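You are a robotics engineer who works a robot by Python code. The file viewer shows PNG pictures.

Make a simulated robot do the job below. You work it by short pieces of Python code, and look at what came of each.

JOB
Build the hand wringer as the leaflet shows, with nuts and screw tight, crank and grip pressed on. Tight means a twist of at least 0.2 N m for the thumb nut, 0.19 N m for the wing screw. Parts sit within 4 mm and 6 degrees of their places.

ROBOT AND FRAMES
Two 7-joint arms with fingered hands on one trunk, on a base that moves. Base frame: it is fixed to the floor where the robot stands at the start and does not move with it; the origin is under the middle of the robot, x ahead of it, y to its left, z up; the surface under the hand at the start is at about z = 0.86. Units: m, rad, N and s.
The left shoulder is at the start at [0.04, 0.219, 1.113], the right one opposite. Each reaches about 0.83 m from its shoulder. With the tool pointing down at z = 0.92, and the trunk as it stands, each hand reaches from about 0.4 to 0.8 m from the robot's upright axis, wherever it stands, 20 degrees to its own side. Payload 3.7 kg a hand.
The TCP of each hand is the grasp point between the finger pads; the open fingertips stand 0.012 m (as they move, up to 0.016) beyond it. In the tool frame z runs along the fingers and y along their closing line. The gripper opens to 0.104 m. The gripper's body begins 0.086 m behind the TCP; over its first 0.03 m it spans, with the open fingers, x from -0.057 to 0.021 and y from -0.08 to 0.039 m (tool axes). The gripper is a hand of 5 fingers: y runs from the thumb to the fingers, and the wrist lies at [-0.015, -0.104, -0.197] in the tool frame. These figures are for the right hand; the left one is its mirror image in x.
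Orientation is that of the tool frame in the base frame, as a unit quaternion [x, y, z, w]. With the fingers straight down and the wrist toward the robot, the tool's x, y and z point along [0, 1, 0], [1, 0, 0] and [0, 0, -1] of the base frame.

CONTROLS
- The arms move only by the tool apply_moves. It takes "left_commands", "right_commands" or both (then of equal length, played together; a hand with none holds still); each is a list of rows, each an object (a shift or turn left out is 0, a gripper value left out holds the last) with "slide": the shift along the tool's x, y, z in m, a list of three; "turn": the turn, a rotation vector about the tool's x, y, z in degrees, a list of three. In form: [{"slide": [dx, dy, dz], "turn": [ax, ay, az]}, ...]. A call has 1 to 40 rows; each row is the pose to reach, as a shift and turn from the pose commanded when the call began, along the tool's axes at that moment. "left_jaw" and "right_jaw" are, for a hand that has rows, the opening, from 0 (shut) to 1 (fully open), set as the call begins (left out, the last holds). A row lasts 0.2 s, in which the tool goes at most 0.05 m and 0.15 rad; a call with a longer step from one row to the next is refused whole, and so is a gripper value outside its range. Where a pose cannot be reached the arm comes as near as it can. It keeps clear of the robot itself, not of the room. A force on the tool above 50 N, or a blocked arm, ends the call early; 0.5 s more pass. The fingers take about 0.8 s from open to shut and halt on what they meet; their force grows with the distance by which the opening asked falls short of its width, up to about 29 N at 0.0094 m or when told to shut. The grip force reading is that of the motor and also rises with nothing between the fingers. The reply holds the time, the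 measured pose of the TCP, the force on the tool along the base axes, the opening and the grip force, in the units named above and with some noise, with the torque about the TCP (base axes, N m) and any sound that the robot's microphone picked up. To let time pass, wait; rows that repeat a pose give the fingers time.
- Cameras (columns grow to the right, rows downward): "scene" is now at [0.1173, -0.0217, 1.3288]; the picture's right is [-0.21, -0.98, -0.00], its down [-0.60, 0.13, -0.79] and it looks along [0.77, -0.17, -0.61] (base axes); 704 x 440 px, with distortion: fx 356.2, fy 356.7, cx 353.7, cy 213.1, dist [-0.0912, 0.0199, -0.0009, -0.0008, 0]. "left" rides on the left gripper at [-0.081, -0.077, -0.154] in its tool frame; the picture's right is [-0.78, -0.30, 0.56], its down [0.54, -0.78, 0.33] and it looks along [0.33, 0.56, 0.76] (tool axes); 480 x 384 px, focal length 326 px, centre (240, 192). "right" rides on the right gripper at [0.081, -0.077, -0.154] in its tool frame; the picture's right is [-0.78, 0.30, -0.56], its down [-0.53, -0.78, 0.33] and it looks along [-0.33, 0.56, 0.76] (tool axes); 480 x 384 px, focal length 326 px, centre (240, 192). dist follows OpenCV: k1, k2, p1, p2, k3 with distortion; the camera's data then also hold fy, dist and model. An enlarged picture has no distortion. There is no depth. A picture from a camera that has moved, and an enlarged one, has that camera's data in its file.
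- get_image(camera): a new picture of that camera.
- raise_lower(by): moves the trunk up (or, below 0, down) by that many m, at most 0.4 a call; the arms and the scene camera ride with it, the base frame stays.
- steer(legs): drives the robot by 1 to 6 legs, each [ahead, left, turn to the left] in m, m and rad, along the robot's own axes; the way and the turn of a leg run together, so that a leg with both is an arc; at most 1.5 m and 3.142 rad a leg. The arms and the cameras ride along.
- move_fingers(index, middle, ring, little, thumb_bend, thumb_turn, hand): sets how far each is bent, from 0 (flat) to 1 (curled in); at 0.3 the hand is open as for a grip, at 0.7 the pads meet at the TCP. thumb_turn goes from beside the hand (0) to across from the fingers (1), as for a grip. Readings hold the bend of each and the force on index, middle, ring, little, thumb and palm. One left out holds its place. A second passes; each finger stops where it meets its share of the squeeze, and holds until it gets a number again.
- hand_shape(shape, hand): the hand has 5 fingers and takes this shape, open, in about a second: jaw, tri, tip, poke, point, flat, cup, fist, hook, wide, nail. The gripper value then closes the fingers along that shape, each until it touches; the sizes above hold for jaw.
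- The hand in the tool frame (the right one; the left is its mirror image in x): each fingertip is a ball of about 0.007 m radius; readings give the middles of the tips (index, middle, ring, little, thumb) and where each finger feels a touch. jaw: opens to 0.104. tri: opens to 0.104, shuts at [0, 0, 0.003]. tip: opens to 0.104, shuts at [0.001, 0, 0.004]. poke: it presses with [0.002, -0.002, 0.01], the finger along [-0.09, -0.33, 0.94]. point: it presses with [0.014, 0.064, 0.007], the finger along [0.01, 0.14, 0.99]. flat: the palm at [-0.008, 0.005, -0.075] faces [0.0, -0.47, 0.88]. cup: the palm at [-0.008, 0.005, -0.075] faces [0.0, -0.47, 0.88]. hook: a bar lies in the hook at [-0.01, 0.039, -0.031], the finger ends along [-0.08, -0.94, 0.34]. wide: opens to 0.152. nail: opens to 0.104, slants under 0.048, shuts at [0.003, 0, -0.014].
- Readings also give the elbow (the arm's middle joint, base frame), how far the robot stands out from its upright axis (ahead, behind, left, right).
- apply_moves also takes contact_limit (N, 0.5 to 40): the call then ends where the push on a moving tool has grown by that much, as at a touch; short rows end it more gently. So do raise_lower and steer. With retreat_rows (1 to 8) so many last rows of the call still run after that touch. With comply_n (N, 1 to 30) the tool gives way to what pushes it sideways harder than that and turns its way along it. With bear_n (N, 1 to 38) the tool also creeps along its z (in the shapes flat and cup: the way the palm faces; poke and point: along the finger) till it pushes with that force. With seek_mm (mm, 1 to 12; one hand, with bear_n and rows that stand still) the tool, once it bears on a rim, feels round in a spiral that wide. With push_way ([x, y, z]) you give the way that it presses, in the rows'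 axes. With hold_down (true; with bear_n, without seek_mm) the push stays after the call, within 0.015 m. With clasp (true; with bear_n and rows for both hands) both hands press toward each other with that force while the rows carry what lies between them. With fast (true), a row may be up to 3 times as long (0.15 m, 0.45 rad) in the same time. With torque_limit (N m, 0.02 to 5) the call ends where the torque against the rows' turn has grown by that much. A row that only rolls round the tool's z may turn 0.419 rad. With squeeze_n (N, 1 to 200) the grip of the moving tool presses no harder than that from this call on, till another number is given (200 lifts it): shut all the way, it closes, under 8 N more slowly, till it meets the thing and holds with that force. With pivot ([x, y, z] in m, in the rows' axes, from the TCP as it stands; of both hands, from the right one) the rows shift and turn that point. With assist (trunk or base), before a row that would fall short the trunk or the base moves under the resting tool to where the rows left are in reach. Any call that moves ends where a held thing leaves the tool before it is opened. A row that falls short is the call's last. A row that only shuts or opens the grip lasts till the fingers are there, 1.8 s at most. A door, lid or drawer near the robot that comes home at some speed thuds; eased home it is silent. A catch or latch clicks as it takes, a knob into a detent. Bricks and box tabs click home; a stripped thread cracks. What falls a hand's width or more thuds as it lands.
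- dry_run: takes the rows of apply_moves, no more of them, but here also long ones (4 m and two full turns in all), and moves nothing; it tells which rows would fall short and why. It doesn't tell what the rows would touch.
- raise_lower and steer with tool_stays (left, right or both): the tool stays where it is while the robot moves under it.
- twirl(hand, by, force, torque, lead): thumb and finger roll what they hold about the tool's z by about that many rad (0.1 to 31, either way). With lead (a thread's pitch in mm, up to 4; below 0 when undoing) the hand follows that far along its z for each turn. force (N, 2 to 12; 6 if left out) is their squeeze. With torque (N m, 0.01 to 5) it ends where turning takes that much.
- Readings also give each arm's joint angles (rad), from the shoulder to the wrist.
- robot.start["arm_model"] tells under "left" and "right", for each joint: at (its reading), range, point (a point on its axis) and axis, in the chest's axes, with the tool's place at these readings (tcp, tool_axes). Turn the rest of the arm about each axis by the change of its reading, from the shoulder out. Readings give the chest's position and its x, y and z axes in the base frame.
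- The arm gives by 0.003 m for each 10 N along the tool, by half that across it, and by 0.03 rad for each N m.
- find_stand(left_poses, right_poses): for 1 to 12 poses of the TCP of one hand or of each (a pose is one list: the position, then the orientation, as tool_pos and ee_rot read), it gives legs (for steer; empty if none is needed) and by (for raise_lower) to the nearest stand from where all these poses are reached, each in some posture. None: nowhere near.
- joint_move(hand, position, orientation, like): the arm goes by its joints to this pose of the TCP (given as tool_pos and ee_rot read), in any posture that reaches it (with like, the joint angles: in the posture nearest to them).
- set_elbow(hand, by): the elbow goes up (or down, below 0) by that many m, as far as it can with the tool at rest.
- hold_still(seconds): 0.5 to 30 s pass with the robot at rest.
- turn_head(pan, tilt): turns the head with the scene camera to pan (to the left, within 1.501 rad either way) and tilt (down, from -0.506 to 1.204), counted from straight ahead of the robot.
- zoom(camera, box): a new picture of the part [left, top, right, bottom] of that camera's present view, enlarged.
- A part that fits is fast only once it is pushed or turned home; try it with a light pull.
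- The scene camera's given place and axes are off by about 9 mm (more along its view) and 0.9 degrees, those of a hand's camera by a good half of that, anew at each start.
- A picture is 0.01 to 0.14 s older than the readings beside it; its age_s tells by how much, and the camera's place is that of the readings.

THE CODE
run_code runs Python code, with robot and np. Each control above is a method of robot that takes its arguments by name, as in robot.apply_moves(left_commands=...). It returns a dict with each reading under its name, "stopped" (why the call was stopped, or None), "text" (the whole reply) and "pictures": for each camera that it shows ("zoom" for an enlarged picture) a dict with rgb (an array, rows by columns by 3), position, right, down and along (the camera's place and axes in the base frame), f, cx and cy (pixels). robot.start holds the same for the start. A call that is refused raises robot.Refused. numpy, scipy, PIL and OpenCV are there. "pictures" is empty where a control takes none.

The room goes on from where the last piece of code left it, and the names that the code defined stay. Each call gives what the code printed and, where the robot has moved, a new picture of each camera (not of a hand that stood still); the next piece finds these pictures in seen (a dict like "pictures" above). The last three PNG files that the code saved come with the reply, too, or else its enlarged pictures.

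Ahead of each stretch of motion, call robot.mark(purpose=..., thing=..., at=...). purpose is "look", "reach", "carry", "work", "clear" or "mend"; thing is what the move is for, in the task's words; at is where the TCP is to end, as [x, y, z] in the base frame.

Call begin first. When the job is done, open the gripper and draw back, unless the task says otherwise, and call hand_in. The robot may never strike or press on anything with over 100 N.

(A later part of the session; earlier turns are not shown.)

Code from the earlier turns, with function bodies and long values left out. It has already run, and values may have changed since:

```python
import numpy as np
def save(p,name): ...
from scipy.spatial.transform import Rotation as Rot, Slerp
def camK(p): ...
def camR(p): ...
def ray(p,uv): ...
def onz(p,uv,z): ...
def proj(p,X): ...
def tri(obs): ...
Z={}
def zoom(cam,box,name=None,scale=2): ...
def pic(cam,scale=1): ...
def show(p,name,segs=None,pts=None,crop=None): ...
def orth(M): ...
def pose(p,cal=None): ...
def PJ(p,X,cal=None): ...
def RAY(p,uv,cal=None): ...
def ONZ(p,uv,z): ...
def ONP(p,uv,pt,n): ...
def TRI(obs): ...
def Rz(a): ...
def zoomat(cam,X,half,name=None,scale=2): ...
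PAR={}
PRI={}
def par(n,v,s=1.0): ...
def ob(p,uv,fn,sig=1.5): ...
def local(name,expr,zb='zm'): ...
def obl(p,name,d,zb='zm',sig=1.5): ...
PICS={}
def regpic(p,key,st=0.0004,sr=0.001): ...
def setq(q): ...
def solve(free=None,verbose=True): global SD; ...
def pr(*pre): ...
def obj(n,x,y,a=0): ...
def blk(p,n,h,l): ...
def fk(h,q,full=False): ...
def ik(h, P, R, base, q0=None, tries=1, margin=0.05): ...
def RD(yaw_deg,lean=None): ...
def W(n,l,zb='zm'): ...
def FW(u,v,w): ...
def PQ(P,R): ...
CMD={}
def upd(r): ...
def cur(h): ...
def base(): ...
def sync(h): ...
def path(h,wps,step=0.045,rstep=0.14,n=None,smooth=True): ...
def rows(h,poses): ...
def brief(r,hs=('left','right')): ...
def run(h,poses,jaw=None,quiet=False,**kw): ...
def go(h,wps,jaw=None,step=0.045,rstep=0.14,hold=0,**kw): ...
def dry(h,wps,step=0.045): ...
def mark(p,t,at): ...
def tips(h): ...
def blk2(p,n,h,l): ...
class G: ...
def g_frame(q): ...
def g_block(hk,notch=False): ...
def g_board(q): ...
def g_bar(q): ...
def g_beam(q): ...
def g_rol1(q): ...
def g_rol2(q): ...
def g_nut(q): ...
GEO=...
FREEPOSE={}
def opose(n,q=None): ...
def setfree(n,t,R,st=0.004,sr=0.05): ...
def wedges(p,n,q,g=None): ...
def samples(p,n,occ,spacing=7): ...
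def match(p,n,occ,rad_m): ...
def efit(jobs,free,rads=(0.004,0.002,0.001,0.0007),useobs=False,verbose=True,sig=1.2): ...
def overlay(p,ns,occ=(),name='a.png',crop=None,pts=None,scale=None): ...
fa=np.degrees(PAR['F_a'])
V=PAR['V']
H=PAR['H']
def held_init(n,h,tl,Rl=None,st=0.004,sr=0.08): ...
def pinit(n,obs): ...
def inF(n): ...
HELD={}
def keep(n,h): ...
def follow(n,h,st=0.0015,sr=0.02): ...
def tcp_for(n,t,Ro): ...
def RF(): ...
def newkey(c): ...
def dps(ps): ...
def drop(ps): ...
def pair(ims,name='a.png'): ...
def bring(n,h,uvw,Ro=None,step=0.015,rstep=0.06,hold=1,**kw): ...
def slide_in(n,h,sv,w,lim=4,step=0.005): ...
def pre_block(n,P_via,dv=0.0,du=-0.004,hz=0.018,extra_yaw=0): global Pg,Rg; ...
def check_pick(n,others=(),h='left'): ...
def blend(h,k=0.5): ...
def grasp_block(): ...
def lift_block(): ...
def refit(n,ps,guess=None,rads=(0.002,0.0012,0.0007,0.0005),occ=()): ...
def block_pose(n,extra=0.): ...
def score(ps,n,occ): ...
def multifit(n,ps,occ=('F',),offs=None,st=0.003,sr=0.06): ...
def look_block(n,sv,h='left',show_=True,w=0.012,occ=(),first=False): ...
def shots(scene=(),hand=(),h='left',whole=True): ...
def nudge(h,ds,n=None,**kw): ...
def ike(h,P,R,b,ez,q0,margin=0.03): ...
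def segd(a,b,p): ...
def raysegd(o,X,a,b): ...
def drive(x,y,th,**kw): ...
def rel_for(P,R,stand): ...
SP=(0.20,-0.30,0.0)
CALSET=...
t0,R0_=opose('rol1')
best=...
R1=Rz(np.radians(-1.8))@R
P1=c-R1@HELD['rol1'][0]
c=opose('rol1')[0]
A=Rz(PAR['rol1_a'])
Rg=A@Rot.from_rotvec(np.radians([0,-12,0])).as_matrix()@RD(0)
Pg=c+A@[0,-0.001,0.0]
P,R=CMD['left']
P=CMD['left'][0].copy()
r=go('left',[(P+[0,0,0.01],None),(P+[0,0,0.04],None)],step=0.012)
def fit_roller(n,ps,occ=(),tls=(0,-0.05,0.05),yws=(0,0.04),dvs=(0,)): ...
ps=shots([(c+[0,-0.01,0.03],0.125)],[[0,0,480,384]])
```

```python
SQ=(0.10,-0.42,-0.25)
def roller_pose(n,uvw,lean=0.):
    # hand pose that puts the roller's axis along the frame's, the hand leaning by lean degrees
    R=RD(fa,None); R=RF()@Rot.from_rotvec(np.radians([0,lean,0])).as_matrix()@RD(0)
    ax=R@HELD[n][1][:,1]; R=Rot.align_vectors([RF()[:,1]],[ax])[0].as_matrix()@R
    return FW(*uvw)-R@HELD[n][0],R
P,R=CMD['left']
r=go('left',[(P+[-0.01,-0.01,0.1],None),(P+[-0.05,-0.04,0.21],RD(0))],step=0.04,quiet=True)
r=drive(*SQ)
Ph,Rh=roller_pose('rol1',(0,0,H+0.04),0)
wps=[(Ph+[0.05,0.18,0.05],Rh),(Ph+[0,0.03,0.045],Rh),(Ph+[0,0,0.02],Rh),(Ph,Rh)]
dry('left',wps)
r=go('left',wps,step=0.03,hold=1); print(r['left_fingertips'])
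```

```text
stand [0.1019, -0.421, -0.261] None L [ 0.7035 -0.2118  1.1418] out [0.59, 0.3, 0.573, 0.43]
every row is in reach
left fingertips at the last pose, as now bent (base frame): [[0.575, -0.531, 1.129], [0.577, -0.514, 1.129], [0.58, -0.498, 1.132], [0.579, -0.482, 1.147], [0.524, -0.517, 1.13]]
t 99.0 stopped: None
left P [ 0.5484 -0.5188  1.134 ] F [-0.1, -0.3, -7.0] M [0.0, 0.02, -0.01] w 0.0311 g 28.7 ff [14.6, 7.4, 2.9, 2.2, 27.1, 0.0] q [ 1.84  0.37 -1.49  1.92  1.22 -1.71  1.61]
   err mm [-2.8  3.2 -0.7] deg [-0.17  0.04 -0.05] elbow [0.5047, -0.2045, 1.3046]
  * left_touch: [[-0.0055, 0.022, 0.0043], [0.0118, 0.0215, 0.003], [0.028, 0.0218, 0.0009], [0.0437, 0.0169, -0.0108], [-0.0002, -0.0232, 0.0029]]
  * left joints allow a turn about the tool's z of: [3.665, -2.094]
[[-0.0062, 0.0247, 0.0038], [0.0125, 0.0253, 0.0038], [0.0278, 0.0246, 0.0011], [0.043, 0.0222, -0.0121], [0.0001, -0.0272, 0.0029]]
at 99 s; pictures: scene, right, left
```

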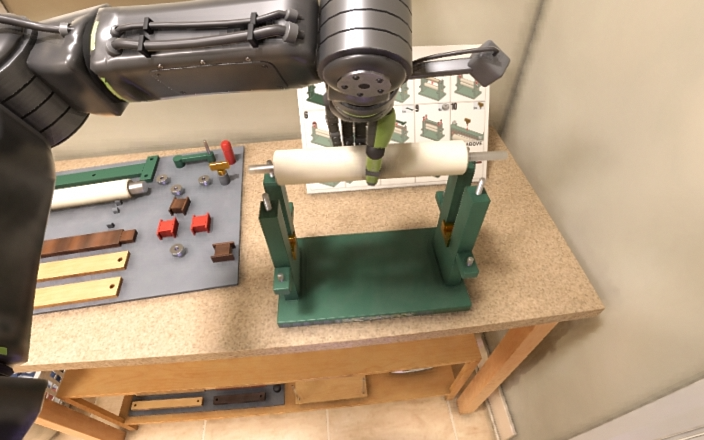

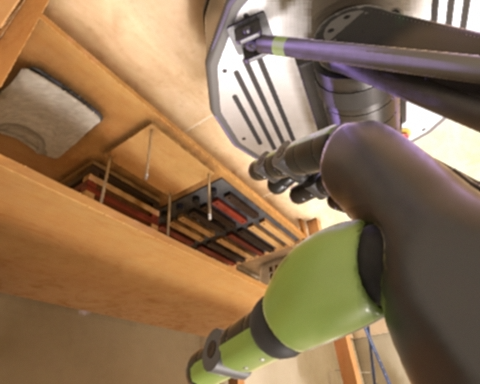

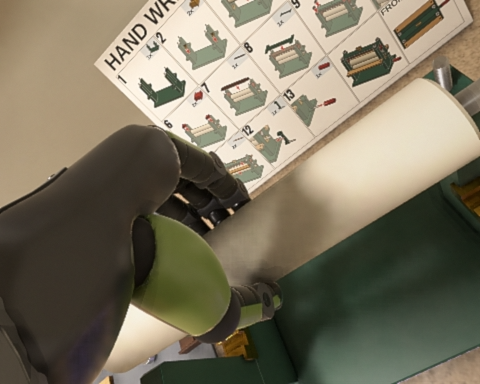

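```python
def look_long(n,w,occ=(),show_=True,first=False,fitter=None,h='left'):
    follow(n,h)
    ps=shots([(FW(0,V,w),0.06),(FW(0,-V-0.01,w),0.06),(FW(0,0,H-0.06),0.17)],[[0,0,480,384]],h)
    efit([(p,['F'],[n]+list(occ)) for p in ps[:3]],dps(ps[:3]),rads=(0.003,0.0015,0.001,0.0007),verbose=False)
    # the hand camera sees little of the frame: it only ties the part to the hand
    if fitter is None: fit_roller(n,ps,occ=['F']+list(occ),tls=(0,-0.03,0.03) if first else (0,),yws=(0,),dvs=(0,0.003,-0.003) if first else (0,))
    else: fitter(n,ps)
    t,R=opose(n); tf,Rf=opose('F')
    for k in(1,-1): print('end',k,np.round((Rf.T@(t+R@[0,k*V,0]-tf)-[0,k*V,H])*1000,2))
    print('dp',ps[0]['dp'])
    if show_: pair([overlay(p,[n,'F'],occ,name=None,scale=1.25,crop=(110,0,770,552)) for p in ps[:2]])
    drop(ps); return ps
ps=look_long('rol1',H+0.02,first=True)
```

```text
score 0.68 in hand [ 0.0003 -0.0026 -0.0025] inF (array([-0.0047,  0.0023,  0.2722]), array([-0.2522,  0.    , -1.2815]))
end 1 [-1.58  2.26 41.45]
end -1 [-7.84  2.33 42.69]
dp [-0.0002 -0.0002 -0.     -0.     -0.      0.0005]
at 99 s; pictures: a.png
```

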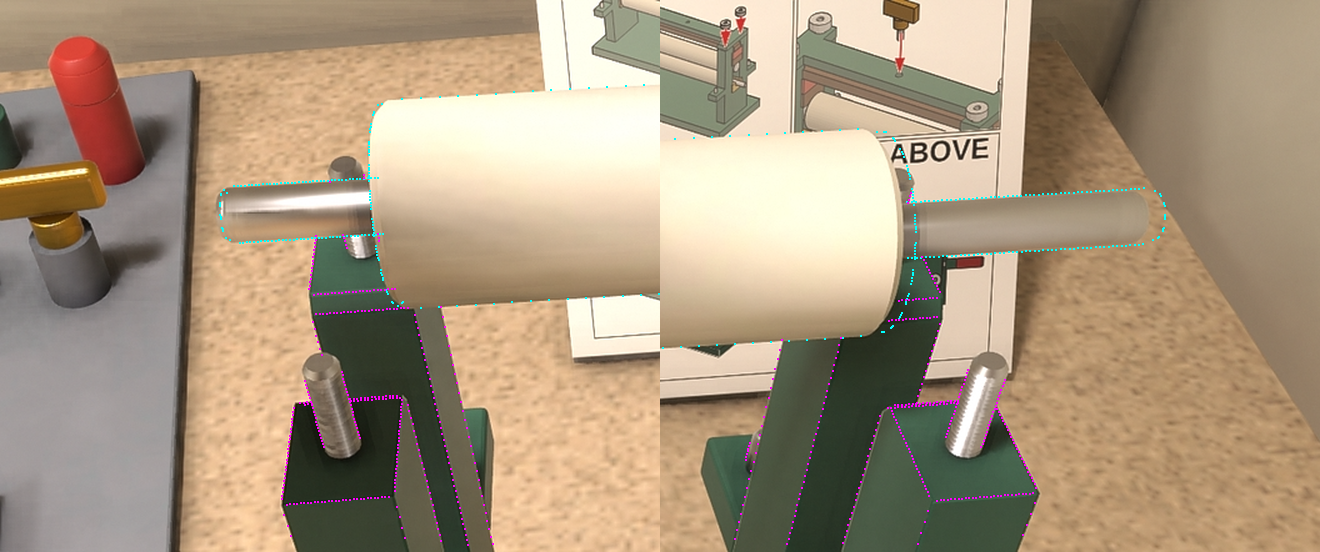

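```python
def g_body(g,q):
    R,L,c=q['rR'],q['rL'],q['rc']; g.cyl([0,-L+c,0],[0,L-c,0],R); g.cyl([0,-L,0],[0,L,0],R-c,False)
    for k in(1,-1): g.circle([0,k*L,0],[0,1,0],R-c,24); g.circle([0,k*(L-c),0],[0,1,0],R,24)
def g_rol1(q):
    g=G(); g_body(g,q); L=q['rL']; g.cyl([0,L,0],[0,q['r1l']-0.001,0],q['r1r']); g.cyl([0,-L,0],[0,-q['r1L']+0.001,0],q['r1r'])
    g.circle([0,q['r1l']-0.001,0],[0,1,0],q['r1r'],10);g.circle([0,-q['r1L']+0.001,0],[0,1,0],q['r1r'],10); return g
def g_rol2(q):
    g=G(); g_body(g,q); L=q['rL']
    for k in(1,-1): g.cyl([0,k*L,0],[0,k*(q['r2l']-0.002),0],q['r2r']); g.circle([0,k*q['r2l'],0],[0,1,0],q['r2r']-0.002,20); g.circle([0,k*(q['r2l']-0.002),0],[0,1,0],q['r2r'],20)
    return g
GEO['rol1']=g_rol1;GEO['rol2']=g_rol2; GEO['rol0']=g_rol1; par('rc',0.002,0.001)
obj('rol0',0.7827,0.1022,0.0199); PAR['r1L']=0.181; PAR['r1l']=0.156
for p in ps: regpic(p,p['key'],0.0008,0.002)
CS=[(p,[('rol0' if n=='rol1' else n) for n in ns],o) for p,ns,o in CALSET]
JB=[(Z['s_long'],['rol0','rol2'],[]),(Z['l_all'],['rol0','rol2'],[]),(Z['s2m'],['rol0','rol2'],[])]+CS+[(p,['rol1','F'],[]) for p in ps[:3]]+[(ps[3],['rol1'],[])]
t,R=opose('rol1'); setfree('rol1',t+[0.001,0.001,-0.001],R,0.003,[0.02,0.001,0.02])
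efit(JB,['rol0_*','rol2_*','rol1_d*','rR','rL','rc','r1l','r1L','r1r','r2l','r2r','rz']+dps(ps)+dps([c_[0] for c_ in CS]),rads=(0.002,0.0015,0.001,0.0007,0.0005)); pr('rR','rL','rc','r1','r2','rz'); print(inF('rol1'),ps[3]['dp'])
keep('rol1','left'); print(HELD['rol1'][0])
pair([overlay(p,['rol1','F'],name=None,scale=1.25,crop=(110,0,770,552)) for p in ps[:2]]); overlay(ps[3],['rol1','F'],name='b.png',scale=1.6)
```

```text
s0/rol0 161:98% s0/rol2 121:84% l0/rol0 145:91% l0/rol2 138:79% s2/rol0 128:89% s2/rol2 152:82% s47/beam 288:67% s47/nB 56:43% l48/beam 135:86% l48/bar 56:54% l48/rol0 124:97% l48/rol2 121:84% l48/beam 162:88% s47/bar 288:100% s47/bd2 64:98% s47/beam 229:86% s47/rol0 224:86% s47/rol2 217:87% s55/rol1 107:96% s55/F 177:90% s55/rol1 131:95% s55/F 170:89% s55/rol1 178:90% s55/F 252:92% l56/rol1 127:94% 
rR 0.0224±0.0001; rL 0.1220±0.0002; r1l 0.1574±0.0004; r1L 0.1823±0.0006; r1r 0.0059±0.0001; r2l 0.1543±0.0003; r2r 0.0143±0.0002; rz -0.0001±0.0003; rc 0.0020±0.0002
(array([-0.0024,  0.0032,  0.2703]), array([-0.1158,  0.0113, -1.1134])) [-0.0006 -0.0007  0.0004  0.0008 -0.0008 -0.0001]
[ 0.0013 -0.0004 -0.0006]
at 99 s; pictures: a.png, b.png
```

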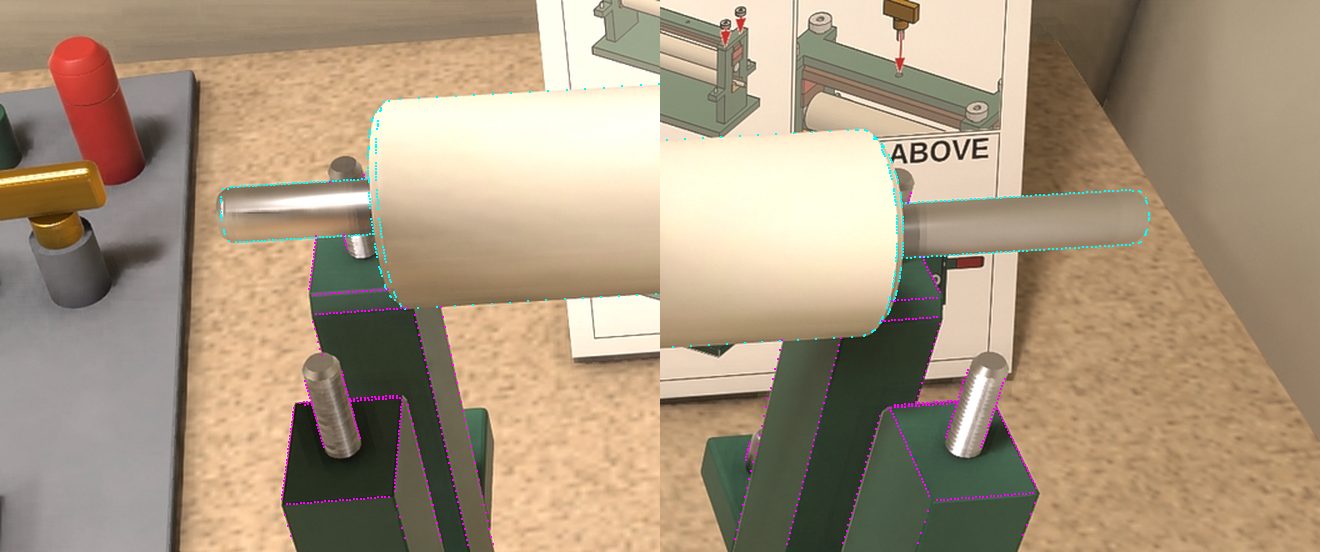

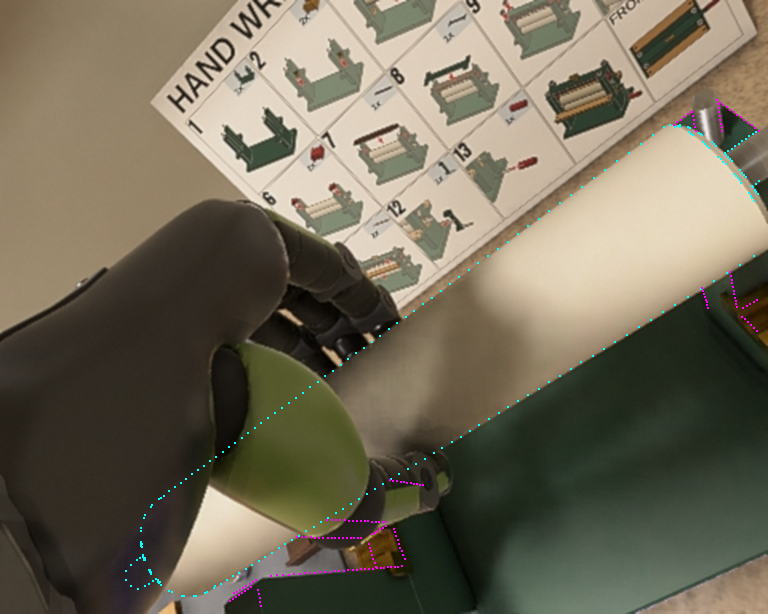

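```python
drop(ps)
def steer_part(n,uvw,via=(),step=0.02,lim=None,hold=0,h='left',Ro=None,rstep=0.03):
    """move the commanded pose by the change that takes the measured part to its aim"""
    t,R=opose(n); Ro=RF() if Ro is None else Ro; dR=Ro@R.T; P,Rc=CMD[h]; Pm,_=cur(h); off=dR@(Pm-t)+(P-Pm)
    wps=[(FW(*x)+off,dR@Rc) for x in list(via)+[uvw]]
    kw={} if lim is None else dict(contact_limit=lim)
    return go(h,wps,step=step,rstep=rstep,hold=hold,**kw)
t,R=opose('rol1'); R=Rot.align_vectors([R[:,1]],[RF()[:,1]])[0].as_matrix()@RF(); setfree('rol1',t,R); keep('rol1','left')
r=steer_part('rol1',(0,0,0.147),via=[(0,0,0.255)],step=0.012,hold=1)
ps=look_long('rol1',0.135,occ=['br1','br2'])
```

```text
t 101.7 stopped: None
left P [ 0.5515 -0.5235  1.0096] F [0.1, 1.1, -6.6] M [0.01, 0.0, -0.04] w 0.0318 g 28.6 ff [14.4, 8.4, 3.1, 2.1, 27.5, 0.0] q [ 1.65  0.35 -1.69  1.95  0.97 -1.59  1.76]
   err mm [-1.9  1.9 -1.8] deg [0.12 0.1  0.06] elbow [0.513, -0.2158, 1.2388]
  * left_touch: [[-0.006, 0.0218, 0.0036], [0.0119, 0.0204, 0.0035], [0.0274, 0.0209, 0.0007], [0.0432, 0.0164, -0.01], [-0.0003, -0.0224, 0.0024]]
  * left joints allow a turn about the tool's z of: [4.189, -1.92]
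score 0.68 in hand [ 0.0009 -0.0001 -0.0016] inF (array([ 0.0012, -0.0018,  0.1469]), array([-0.0562,  0.    , -0.0565]))
end 1 [  1.34  -1.78 -83.35]
end -1 [  1.07  -1.78 -83.08]
dp [-0.0002 -0.0001 -0.0001  0.     -0.      0.0004]
at 102 s; pictures: scene, left, a.png
```

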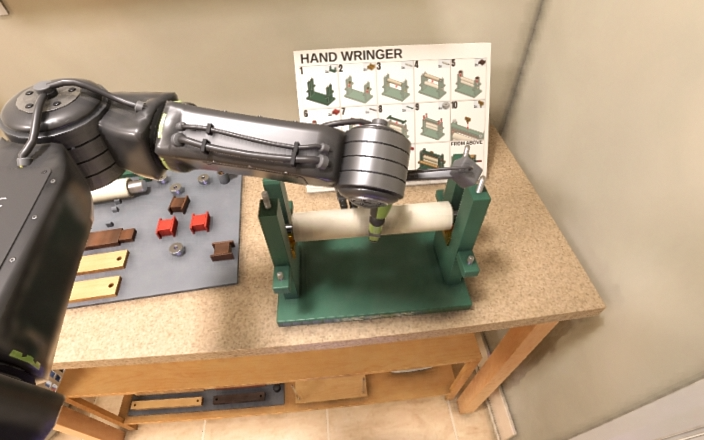

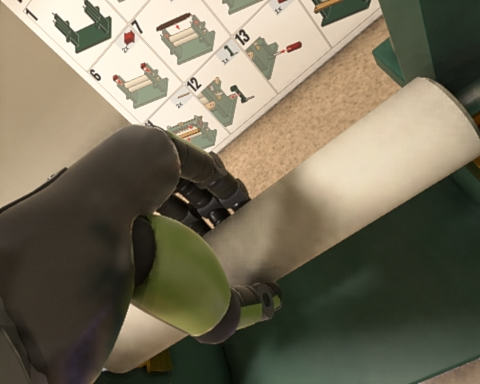

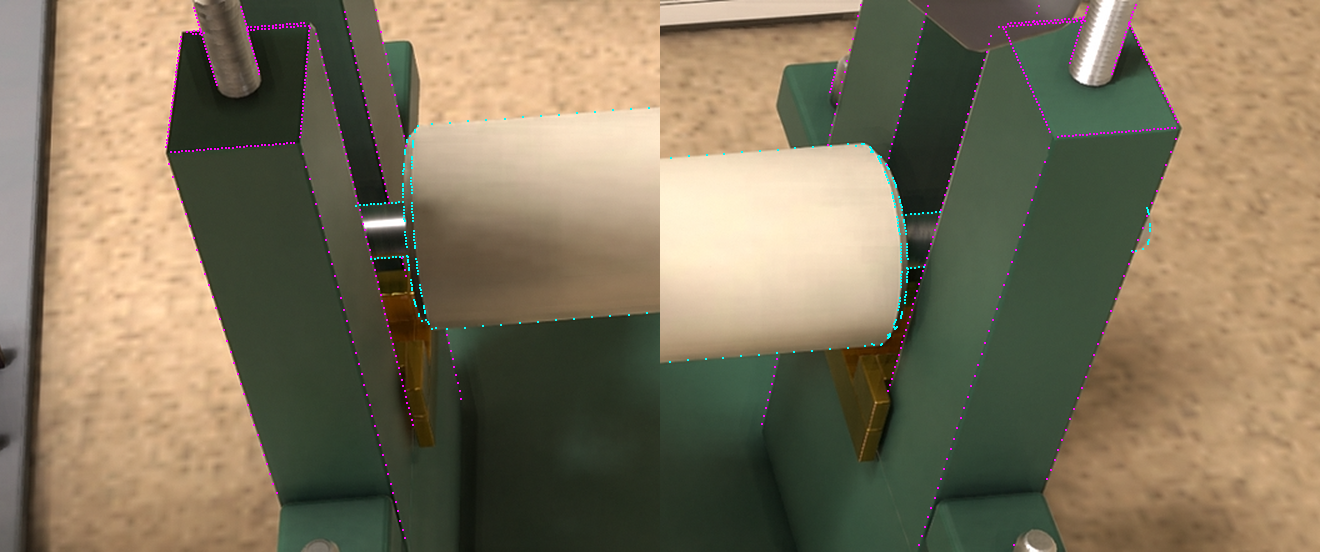

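```python
r=steer_part('rol1',(0,0,0.1105),via=[(0,0,0.144)],step=0.003,lim=5)
ps=look_long('rol1',0.12,occ=['br1','br2'])
```

```text
t 105.1 stopped: stopped in row 13 (left hand): the force on the tool changed by as much as was asked; the commanded pose now lies on the row's line, as far along as the tool got
left P [ 0.5516 -0.5229  0.9761] F [-0.9, 0.0, -5.6] M [-0.01, 0.05, 0.0] w 0.0319 g 29.0 ff [14.3, 8.1, 3.1, 2.1, 27.7, 0.0] q [ 1.58  0.34 -1.73  1.95  0.89 -1.57  1.78]
   err mm [-0.7  0.6  1.1] deg [0.22 0.09 0.  ] elbow [0.5116, -0.2155, 1.216]
  * left_touch: [[-0.0062, 0.0209, 0.0043], [0.012, 0.0212, 0.0032], [0.0269, 0.0196, 0.0009], [0.0429, 0.0165, -0.0095], [-0.0004, -0.0235, 0.0009]]
  * left joints allow a turn about the tool's z of: [4.189, -1.571]
  * stopped in row 13 (left hand): the force on the tool changed by as much as was asked; the commanded pose now lies on the row's line, as far along as the tool got
score 0.75 in hand [ 0.0019 -0.0015 -0.0019] inF (array([-0.0001, -0.0001,  0.1137]), array([0.068 , 0.    , 0.0989]))
end 1 [  -0.29   -0.06 -116.25]
end -1 [   0.19   -0.06 -116.58]
dp [-0.0002 -0.0003 -0.0003 -0.0001  0.     -0.0003]
at 105 s; pictures: scene, left, a.png
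```

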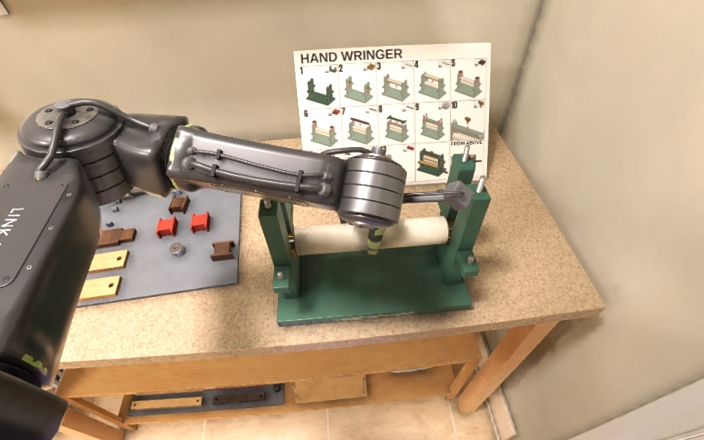

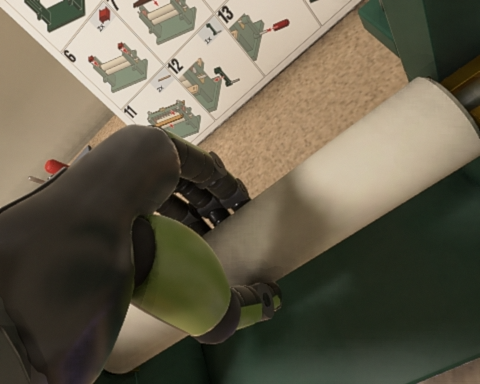

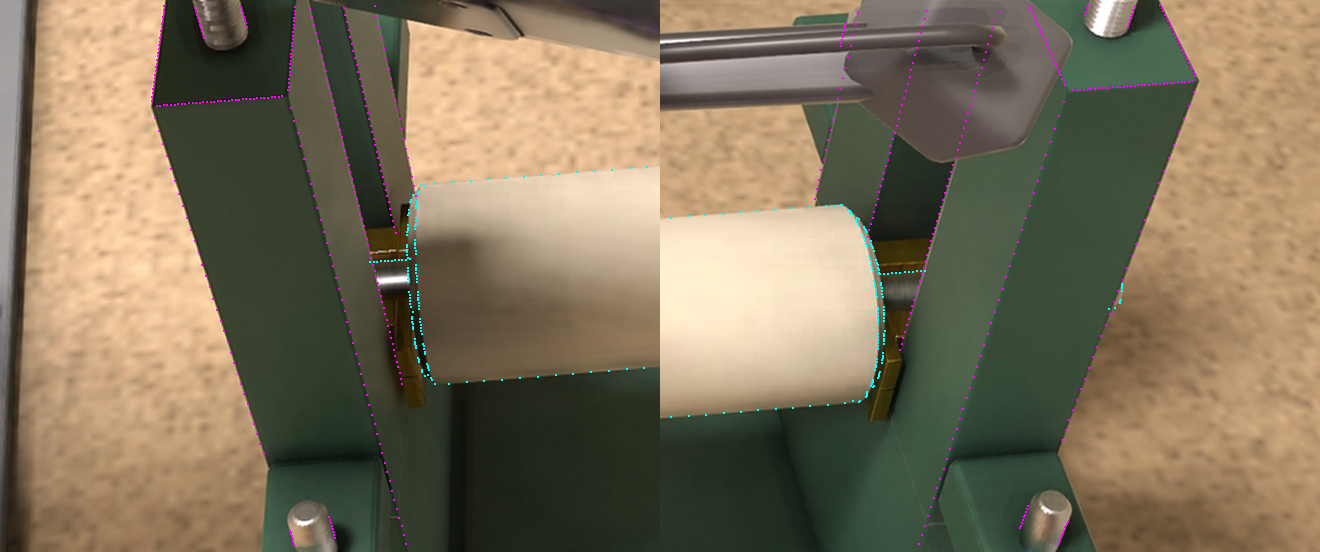

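```python
sync('left')
r=nudge('left',[(0,0,-0.0018)],quiet=True)
mark('clear','lower roller',FW(0,0,H+0.07))
r=run('left',[CMD['left']]*3,jaw=0.62)
P,R=CMD['left']
c=opose('rol2')[0]; A=Rz(PAR['rol2_a']); Rg=A@Rot.from_rotvec(np.radians([0,-10,0])).as_matrix()@RD(0); Pg=c+A@[0,-0.001,0.0]
Pp,Rp=rel_for(Pg+[-0.03,0,0.17],Rg,SP); print(Pp)
r=go('left',[(P+[0,0,0.06],None),(P+[0,0.01,0.19],None)],step=0.04)
setfree('rol1',FW(0,0,0.1124),RF(),0.002,0.02)
ps=shots([(FW(0,V,0.12),0.05),(FW(0,-V-0.01,0.12),0.05),(FW(0,0,H-0.06),0.17)],[[0,0,480,384]])
efit([(p,['F'],['rol1','br1','br2']) for p in ps],dps(ps),rads=(0.003,0.0015,0.001,0.0007),verbose=False)
efit([(p,['rol1'],['F','br1','br2']) for p in ps],['rol1_d*'],rads=(0.002,0.001,0.0007)); print(inF('rol1')); drop(ps)
mark('reach','upper roller',Pg)
r=go('left',[(P+[0.05,0.16,0.195],Rp),(Pp+[-0.02,-0.05,0.04],Rp),(Pp,Rp)],step=0.045)
r=drive(*SP)
r=go('left',[(Pg+[-0.008,0,0.06],Rg),(Pg+[-0.005,0,0.04],Rg)],step=0.03,jaw=0.6,hold=1)
ps=shots([(c+[0,-0.01,0.0],0.125)],[[0,0,480,384]])
pair([overlay(ps[0],['rol2'],name=None,scale=1,pts=tips('left')),overlay(ps[1],['rol2'],name=None,scale=1.15)]); drop(ps)
```

```text
t 107.6 stopped: None
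left P [ 0.552  -0.5225  0.9752] F [-0.3, -0.6, 0.7] M [0.04, -0.02, 0.0] w 0.0643 g 0.0 ff [0.0, 0.0, 0.0, 0.0, 0.0, 0.1] q [ 1.58  0.34 -1.73  1.94  0.89 -1.56  1.78]
   err mm [0.4 0.4 0.9] deg [-0.17 -0.15 -0.  ] elbow [0.514, -0.2147, 1.2169]
  * left_mean force: [0.06, 0.0, -0.37]
  * right_mean force: [-0.01, -0.01, 0.16]
  * left joints allow a turn about the tool's z of: [4.189, -1.571]
[ 0.807  -0.1924  1.0604]
t 109.1 stopped: None
left P [ 0.5505 -0.5104  1.1643] F [-0.2, 0.0, 0.4] M [0.01, -0.02, 0.0] w 0.0643 g 0.2 ff [0.0, 0.0, 0.0, 0.0, 0.0, 0.0] q [ 1.89  0.38 -1.44  1.88  1.28 -1.76  1.56]
   err mm [-1.1  2.5  0. ] deg [-0.17 -0.15 -0.09] elbow [0.4982, -0.2016, 1.3186]
  * left joints allow a turn about the tool's z of: [3.142, -2.094]
s61/rol1 84:95% s61/rol1 86:88% s61/rol1 119:90% l62/rol1 83:89% 
(array([-0.0005, -0.0001,  0.1135]), array([0.1348, 0.0006, 0.1294]))
t 112.3 stopped: None
left P [ 0.8094 -0.1956  1.0587] F [-0.1, -0.5, 0.1] M [-0.04, 0.0, -0.04] w 0.0643 g 0.0 ff [0.0, 0.0, 0.0, 0.1, 0.0, 0.1] q [ 1.55  1.09 -1.5   1.42  1.22 -0.86  0.46]
   err mm [ 2.4 -3.2 -1.7] deg [-0.11 -0.12 -0.09] elbow [0.4262, -0.0018, 1.2199]
  * left joints allow a turn about the tool's z of: [1.222, -2.094]
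stand [0.2003, -0.3044, -0.003] None L [0.8287 0.103  1.0567] out [0.691, 0.299, 0.556, 0.428]
t 115.8 stopped: None
left P [0.8452 0.1016 0.9322] F [-0.3, -0.3, -0.2] M [0.0, -0.03, -0.01] w 0.0617 g 0.0 ff [0.0, 0.0, 0.0, 0.0, 0.0, 0.0] q [ 1.34  0.99 -1.58  1.25  1.13 -0.57  0.53]
   err mm [-2.  -1.1  1.8] deg [-0.08 -0.07 -0.2 ] elbow [0.4281, 0.1669, 1.1776]
  * left joints allow a turn about the tool's z of: [0.0, -1.92]
at 116 s; pictures: scene, right, left, a.png
```

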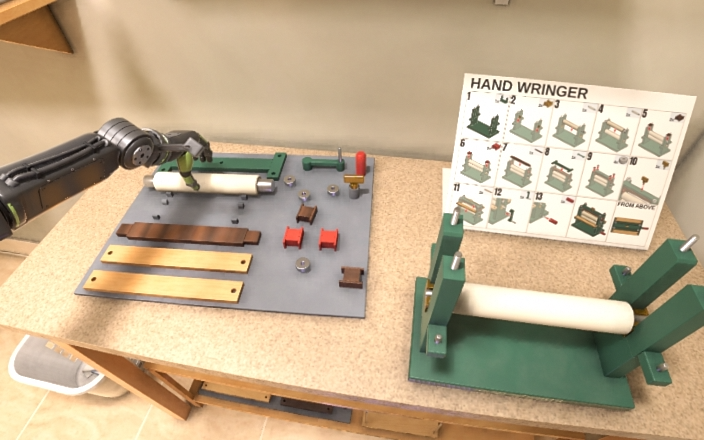

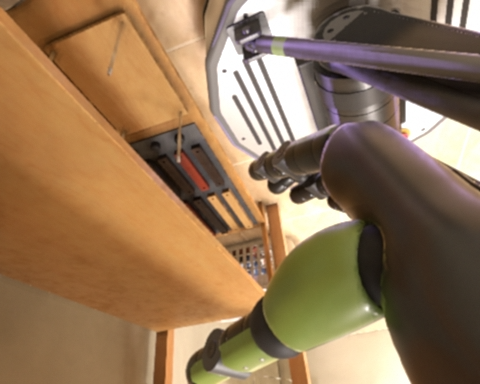

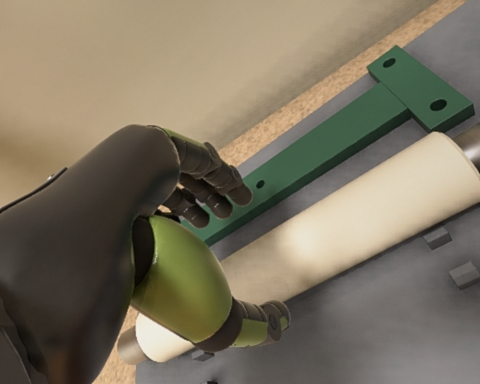

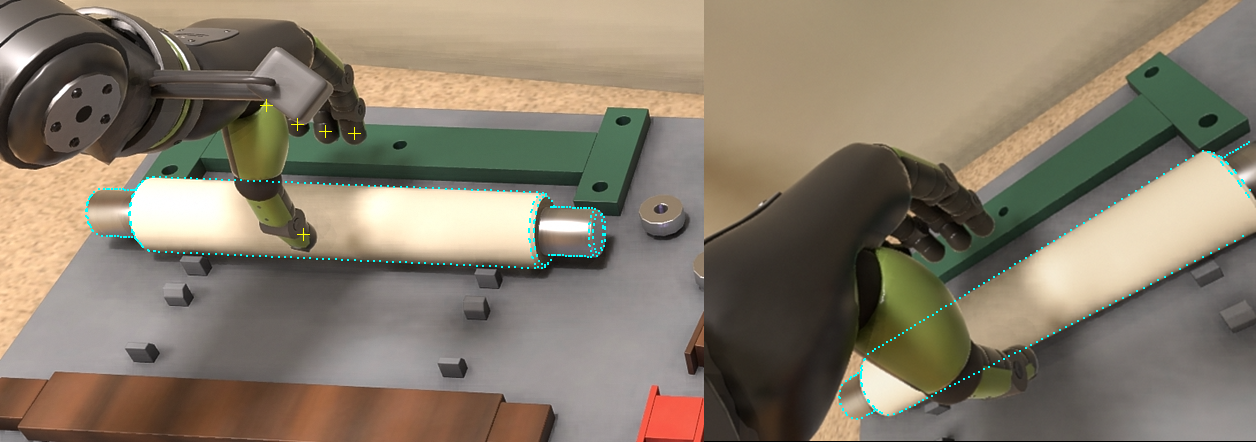

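```python
blend('left',0.7)
r=go('left',[(Pg,Rg)],step=0.012,hold=1)
r=run('left',[CMD['left']],jaw=0.0); print(r['left_fingertips'])
setfree('rol2',*opose('rol2')); keep('rol2','left'); print(HELD['rol2'][0])
mark('carry','upper roller',FW(0,0,0.158))
P=CMD['left'][0].copy()
r=go('left',[(P+[0,0,0.01],None),(P+[0,0,0.04],None)],step=0.012); print(r['left_fingertips'])
follow('rol2','left')
ps=shots([(c+[0,-0.01,0.03],0.125)],[[0,0,480,384]])
efit([(ps[0],['bar','beam'],['rol2']),(ps[1],['beam'],['rol2'])],dps(ps),rads=(0.002,0.001))
fit_roller('rol2',ps,yws=(0,0.05))
pair([overlay(ps[0],['rol2'],name=None,scale=1,pts=tips('left')),overlay(ps[1],['rol2'],name=None,scale=1.15)]); drop(ps)
```

```text
t 117.2 stopped: None
left P [0.8528 0.1017 0.8902] F [0.6, 0.2, -0.7] M [-0.02, -0.04, 0.01] w 0.0617 g 0.0 ff [0.1, 0.0, 0.0, 0.0, 0.1, 0.0] q [ 1.26  0.92 -1.58  1.15  1.1  -0.5   0.54]
   err mm [ 0.6 -1.  -0.2] deg [ 0.14 -0.14  0.06] elbow [0.4401, 0.1581, 1.1568]
  * left joints allow a turn about the tool's z of: [0.0, -1.745]
t 118.5 stopped: None
left P [0.8531 0.1018 0.8897] F [0.4, 0.4, 0.1] M [0.06, 0.0, -0.05] w 0.0409 g 29.3 ff [6.8, 3.3, 1.7, 0.6, 12.3, 0.0] q [ 1.26  0.92 -1.58  1.15  1.1  -0.5   0.54]
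   err mm [ 0.9 -0.9 -0.7] deg [ 0.14 -0.14  0.06] elbow [0.4354, 0.1558, 1.1563]
  * left_mean force: [0.44, -0.11, -0.13]
  * left_touch: [[-0.0058, 0.022, 0.0031], [0.0109, 0.0215, 0.0029], [0.028, 0.0212, -0.0003], [0.0415, 0.0192, -0.0084], [0.0001, -0.0231, 0.0019]]
  * right_mean force: [0.01, 0.09, 0.06]
  * left joints allow a turn about the tool's z of: [0.0, -1.745]
[[-0.0057, 0.0259, 0.0043], [0.011, 0.0269, 0.004], [0.0286, 0.027, -0.0003], [0.0426, 0.025, -0.0121], [0.0, -0.0278, 0.0032]]
[ 0.0019 -0.0008 -0.0009]
t 120.5 stopped: None
left P [0.8527 0.1025 0.93  ] F [1.0, 0.0, -8.6] M [-0.06, -0.03, -0.03] w 0.0337 g 28.5 ff [13.8, 7.7, 3.2, 0.7, 26.8, 0.1] q [ 1.32  0.97 -1.55  1.22  1.12 -0.59  0.52]
   err mm [ 0.5 -0.2 -0.4] deg [ 0.06 -0.06  0.06] elbow [0.4326, 0.164, 1.173]
  * left_touch: [[-0.005, 0.0221, 0.0023], [0.0103, 0.0209, 0.0041], [0.0282, 0.0198, 0.001], [0.0424, 0.0175, -0.0093], [-0.001, -0.0236, 0.0013]]
  * left joints allow a turn about the tool's z of: [0.0, -1.745]
[[-0.0055, 0.0259, 0.0045], [0.0116, 0.0256, 0.0039], [0.0286, 0.0253, -0.0005], [0.0416, 0.0222, -0.0119], [-0.0008, -0.0284, 0.0026]]
s65/bar 89:100% s65/beam 137:83% l66/beam 72:83% 
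score 0.69 in hand [ 0.0021 -0.0015  0.0005] inF (array([0.2535, 0.646 , 0.0649]), array([-1.5107,  0.    ,  7.9764]))
at 121 s; pictures: scene, left, a.png
```

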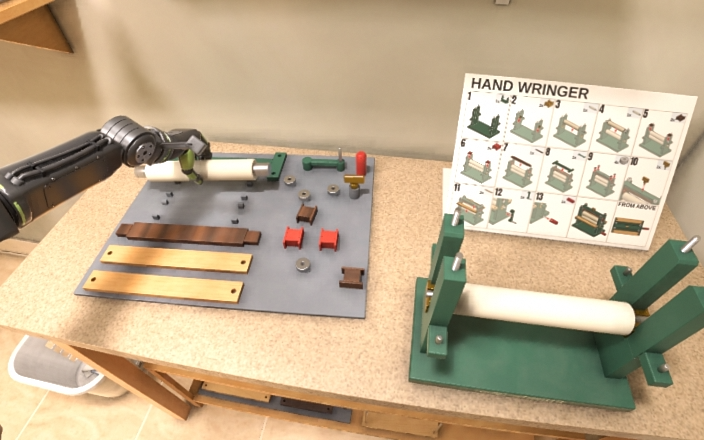

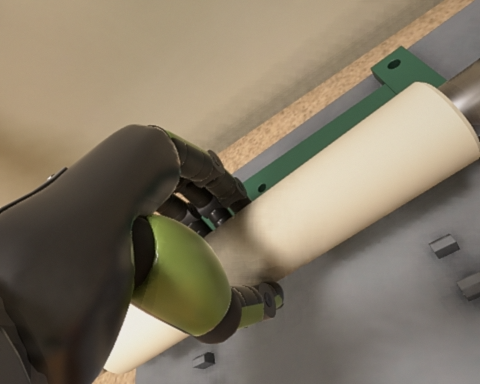

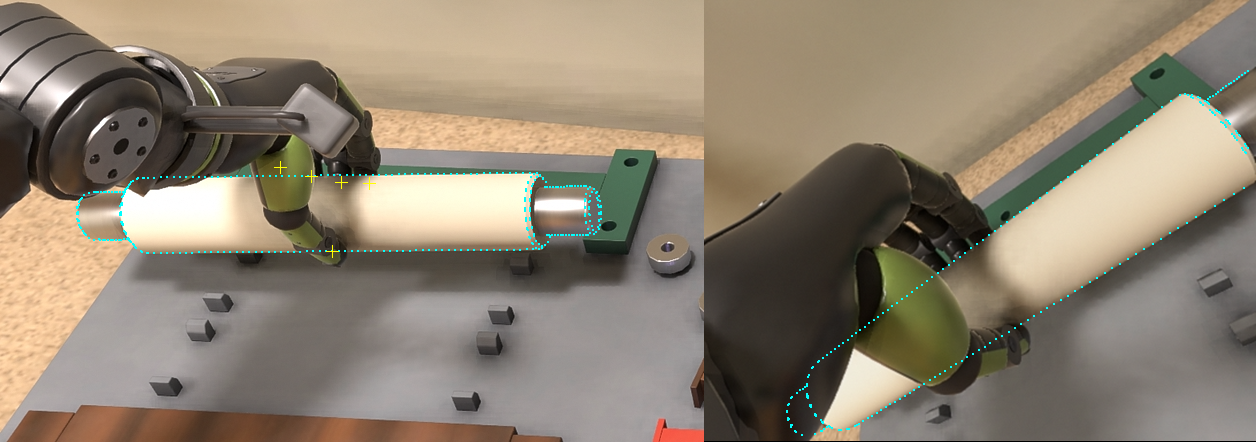

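```python
P,R=CMD['left']
r=go('left',[(P+[-0.03,-0.01,0.1],None),(P+[-0.12,-0.04,0.21],RD(0))],step=0.04,quiet=True)
r=drive(*SQ)
Ph,Rh=roller_pose('rol2',(0,0,H+0.035),0)
wps=[(Ph+[0.05,0.18,0.055],Rh),(Ph+[0,0.03,0.05],Rh),(Ph+[0,0,0.025],Rh),(Ph,Rh)]
r=go('left',wps,step=0.03,hold=1); print(r['left_fingertips'])
ps=look_long('rol2',H+0.02,first=True,occ=['rol1'])
```

```text
stand [0.1018, -0.4204, -0.246] None L [ 0.7073 -0.1976  1.1437] out [0.596, 0.298, 0.571, 0.43]
t 129.1 stopped: None
left P [ 0.5539 -0.5218  1.1299] F [0.4, -0.1, -8.4] M [-0.03, 0.01, 0.01] w 0.0325 g 28.8 ff [14.2, 7.9, 3.2, 0.7, 25.9, 0.0] q [ 1.81  0.32 -1.49  1.88  1.19 -1.72  1.61]
   err mm [ 2.2  1.3 -0. ] deg [-0.2   0.14 -0.14] elbow [0.5004, -0.2068, 1.2998]
  * left_touch: [[-0.0059, 0.0219, 0.004], [0.0114, 0.0213, 0.0041], [0.0277, 0.0202, -0.0004], [0.043, 0.017, -0.0087], [0.0001, -0.0237, 0.0021]]
  * left joints allow a turn about the tool's z of: [3.316, -2.094]
[[-0.0059, 0.0256, 0.0045], [0.0109, 0.0259, 0.0038], [0.0284, 0.0257, 0.0003], [0.0431, 0.0219, -0.0124], [0.0, -0.0268, 0.0032]]
score 0.66 in hand [ 0.0019 -0.0026  0.0008] inF (array([0.0011, 0.0014, 0.2648]), array([-0.9891,  0.    , -0.8408]))
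end 1 [ 3.11  1.32 32.25]
end -1 [-0.99  1.39 37.08]
dp [-0.0002 -0.0002 -0.0001  0.0001  0.      0.0006]
at 129 s; pictures: scene, right, left, a.png
```

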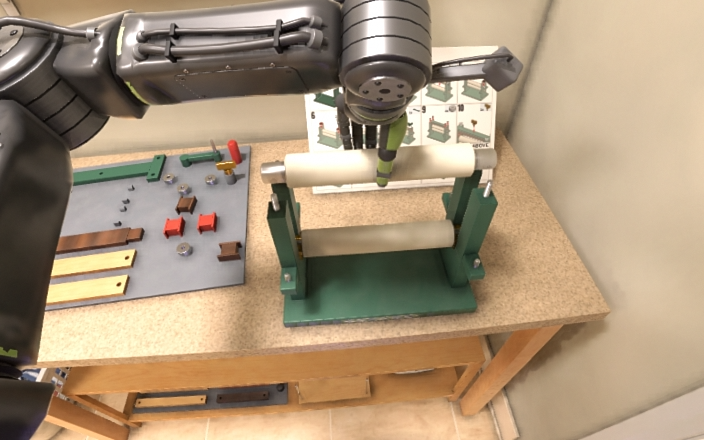

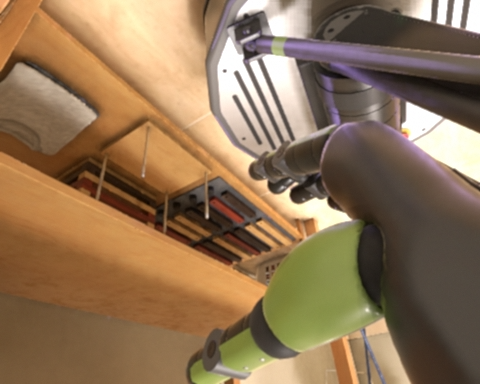

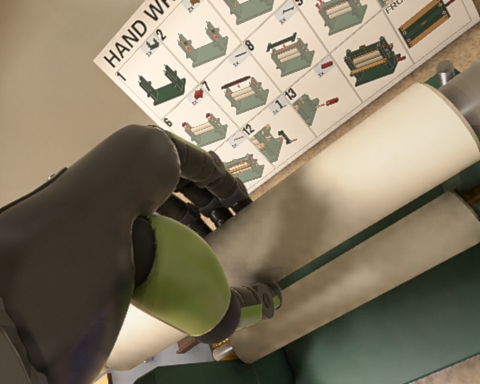

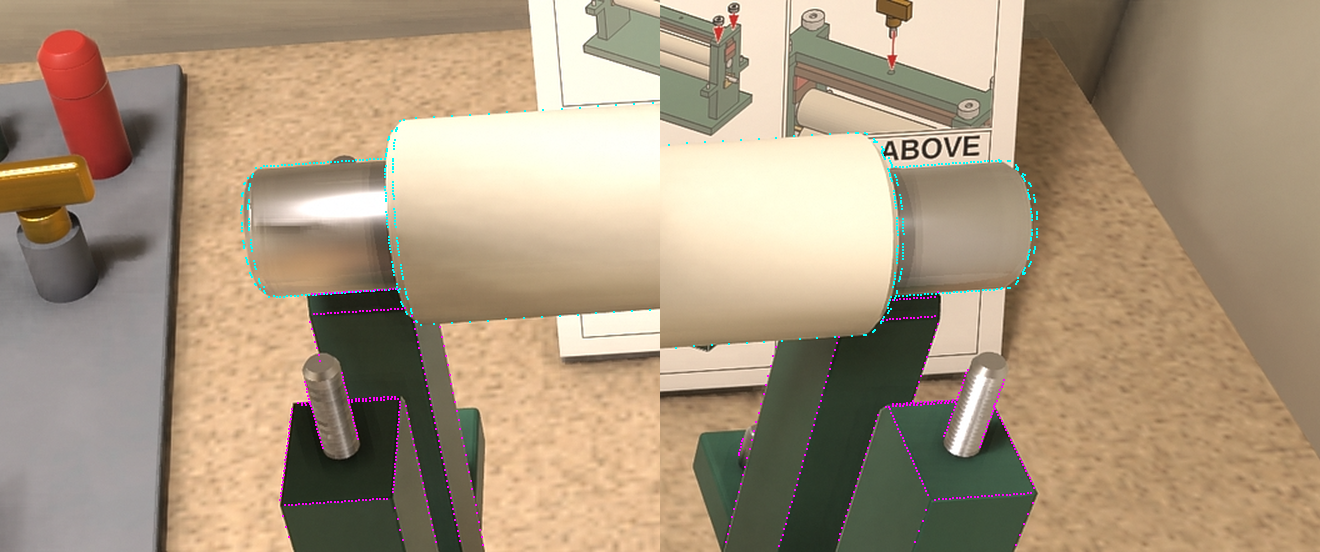

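```python
def fit_roller2(n,ps,occ=('F',)):
    t,R=opose(n); setfree(n,t,R,0.003,[0.04,0.001,0.04])
    for p in ps: regpic(p,p['key'],0.001,0.003) if p['key'] not in PICS else None
    efit([(p,[n],list(occ)) for p in ps],[n+'_d*']+dps(ps[3:]),rads=(0.003,0.002,0.001,0.0007,0.0005),verbose=True)
    t,R=opose(n); R=Rot.align_vectors([R[:,1]],[RF()[:,1]])[0].as_matrix()@RF(); setfree(n,t,R); keep(n,'left'); print('in hand',HELD[n][0],'inF',inF(n),ps[3]['dp'])
ps=look_long('rol2',H+0.02,occ=['rol1'],fitter=fit_roller2,show_=False)
r=steer_part('rol2',(0,0,H+0.012),via=[(0,0,H+0.025)],step=0.005,rstep=0.008,hold=1)
ps=look_long('rol2',H+0.005,occ=['rol1'],fitter=fit_roller2)
```

```text
s69/rol2 123:76% s69/rol2 115:93% s69/rol2 188:81% l70/rol2 123:95% 
in hand [ 0.0023 -0.0012  0.002 ] inF (array([0.0025, 0.0017, 0.2636]), array([-1.011 ,  0.    , -0.8498])) [-0.0007 -0.0003  0.0005  0.0004 -0.0013 -0.0001]
end 1 [ 4.55  1.61 30.98]
end -1 [ 0.4   1.69 35.91]
dp [-0.0002 -0.0002 -0.0001  0.0001  0.0001  0.0006]
t 130.6 stopped: None
left P [ 0.5483 -0.5236  1.1083] F [0.5, 0.0, -7.6] M [0.0, -0.01, -0.01] w 0.0325 g 28.9 ff [14.3, 7.8, 3.2, 0.7, 25.9, 0.0] q [ 1.78  0.3  -1.52  1.89  1.16 -1.73  1.65]
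   err mm [-0.8  1.  -0.1] deg [ 0.17  0.2  -0.18] elbow [0.5069, -0.2172, 1.2891]
  * left_touch: [[-0.0059, 0.0224, 0.0041], [0.0114, 0.0213, 0.0035], [0.0286, 0.0208, 0.0], [0.0433, 0.0167, -0.0092], [0.0007, -0.0227, 0.0025]]
  * left joints allow a turn about the tool's z of: [3.665, -2.094]
s71/rol2 121:90% s71/rol2 114:92% s71/rol2 177:88% l72/rol2 120:88% 
in hand [ 0.0026 -0.0004  0.002 ] inF (array([-0.0022, -0.0003,  0.242 ]), array([0.5736, 0.    , 0.0577])) [-0.0005 -0.0001  0.0007  0.0003 -0.001   0.0005]
end 1 [-2.3  -0.28 13.33]
end -1 [-2.01 -0.27 10.53]
dp [-0.0002 -0.0003 -0.     -0.0003  0.0001  0.0003]
at 131 s; pictures: scene, left, a.png
```

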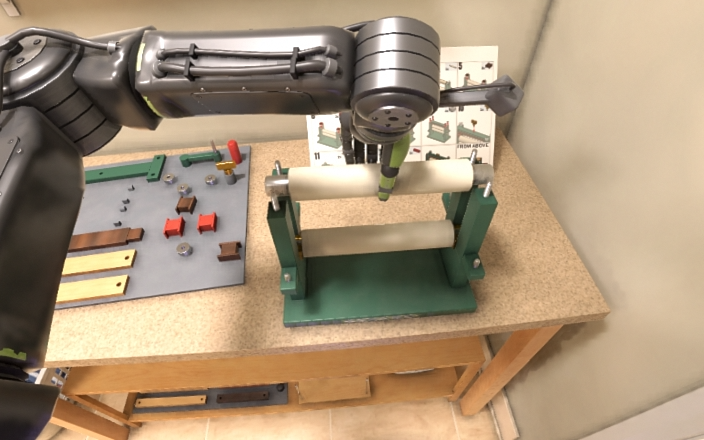

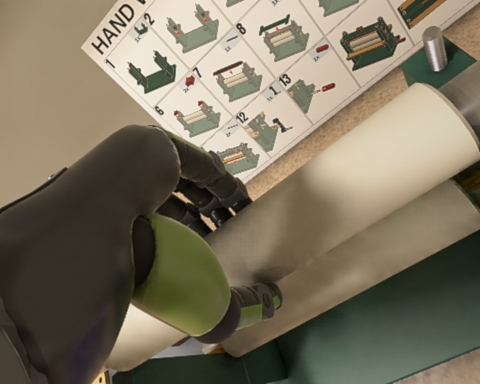

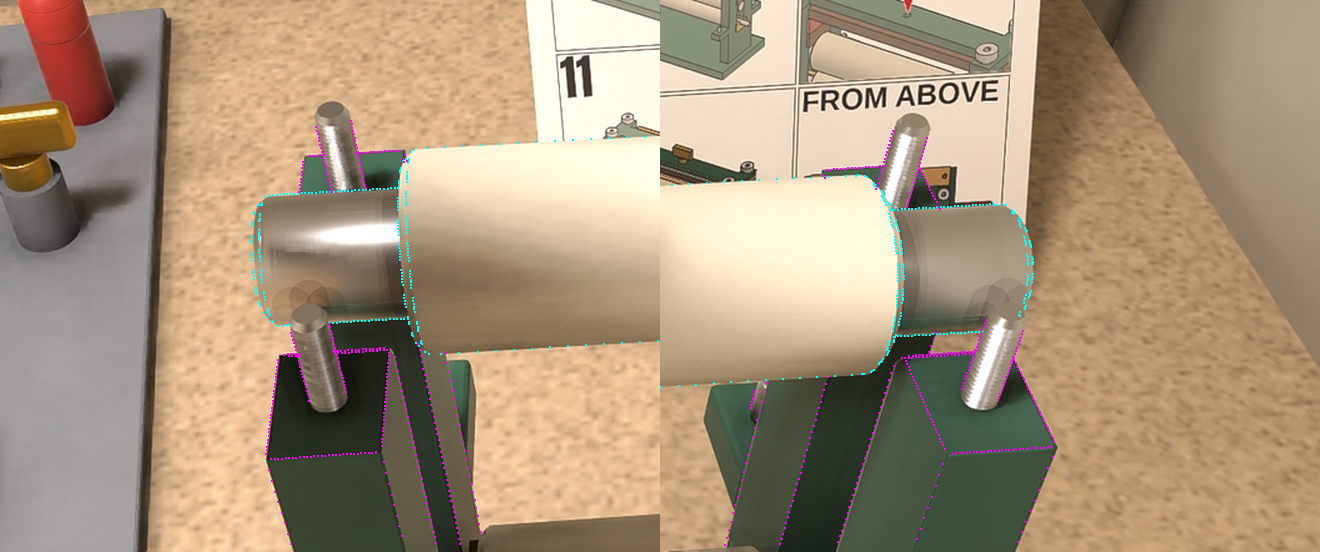

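```python
r=steer_part('rol2',(-0.0003,0,0.156),via=[(-0.0003,0,H+0.008)],step=0.004,lim=6)
ps=look_long('rol2',0.165,occ=['rol1'],fitter=fit_roller2)
```

```text
t 135.3 stopped: None
left P [ 0.5524 -0.5228  1.0241] F [0.1, 0.2, -5.7] M [0.04, -0.02, -0.02] w 0.0324 g 29.3 ff [14.1, 8.6, 3.7, 0.5, 26.7, 0.0] q [ 1.64  0.31 -1.65  1.93  0.98 -1.63  1.74]
   err mm [1.4 1.6 1.7] deg [ 0.08  0.03 -0.13] elbow [0.5129, -0.214, 1.2464]
  * left_touch: [[-0.0062, 0.0217, 0.0031], [0.0117, 0.0212, 0.0041], [0.0279, 0.0205, -0.0002], [0.042, 0.0167, -0.0105], [0.0, -0.0226, 0.0024]]
  * left joints allow a turn about the tool's z of: [4.014, -1.745]
s73/rol2 84:99% s73/rol2 82:96% s73/rol2 126:89% l74/rol2 123:90% 
in hand [ 0.0026 -0.0016  0.0015] inF (array([0.0007, 0.0009, 0.1584]), array([0.2436, 0.    , 0.1728])) [-0.0006 -0.0003  0.0004  0.0007 -0.0009 -0.    ]
end 1 [  0.25   0.86 -71.14]
end -1 [  1.09   0.86 -72.33]
dp [-0.0001 -0.0002  0.0001 -0.0001 -0.      0.0004]
at 135 s; pictures: scene, left, a.png
```

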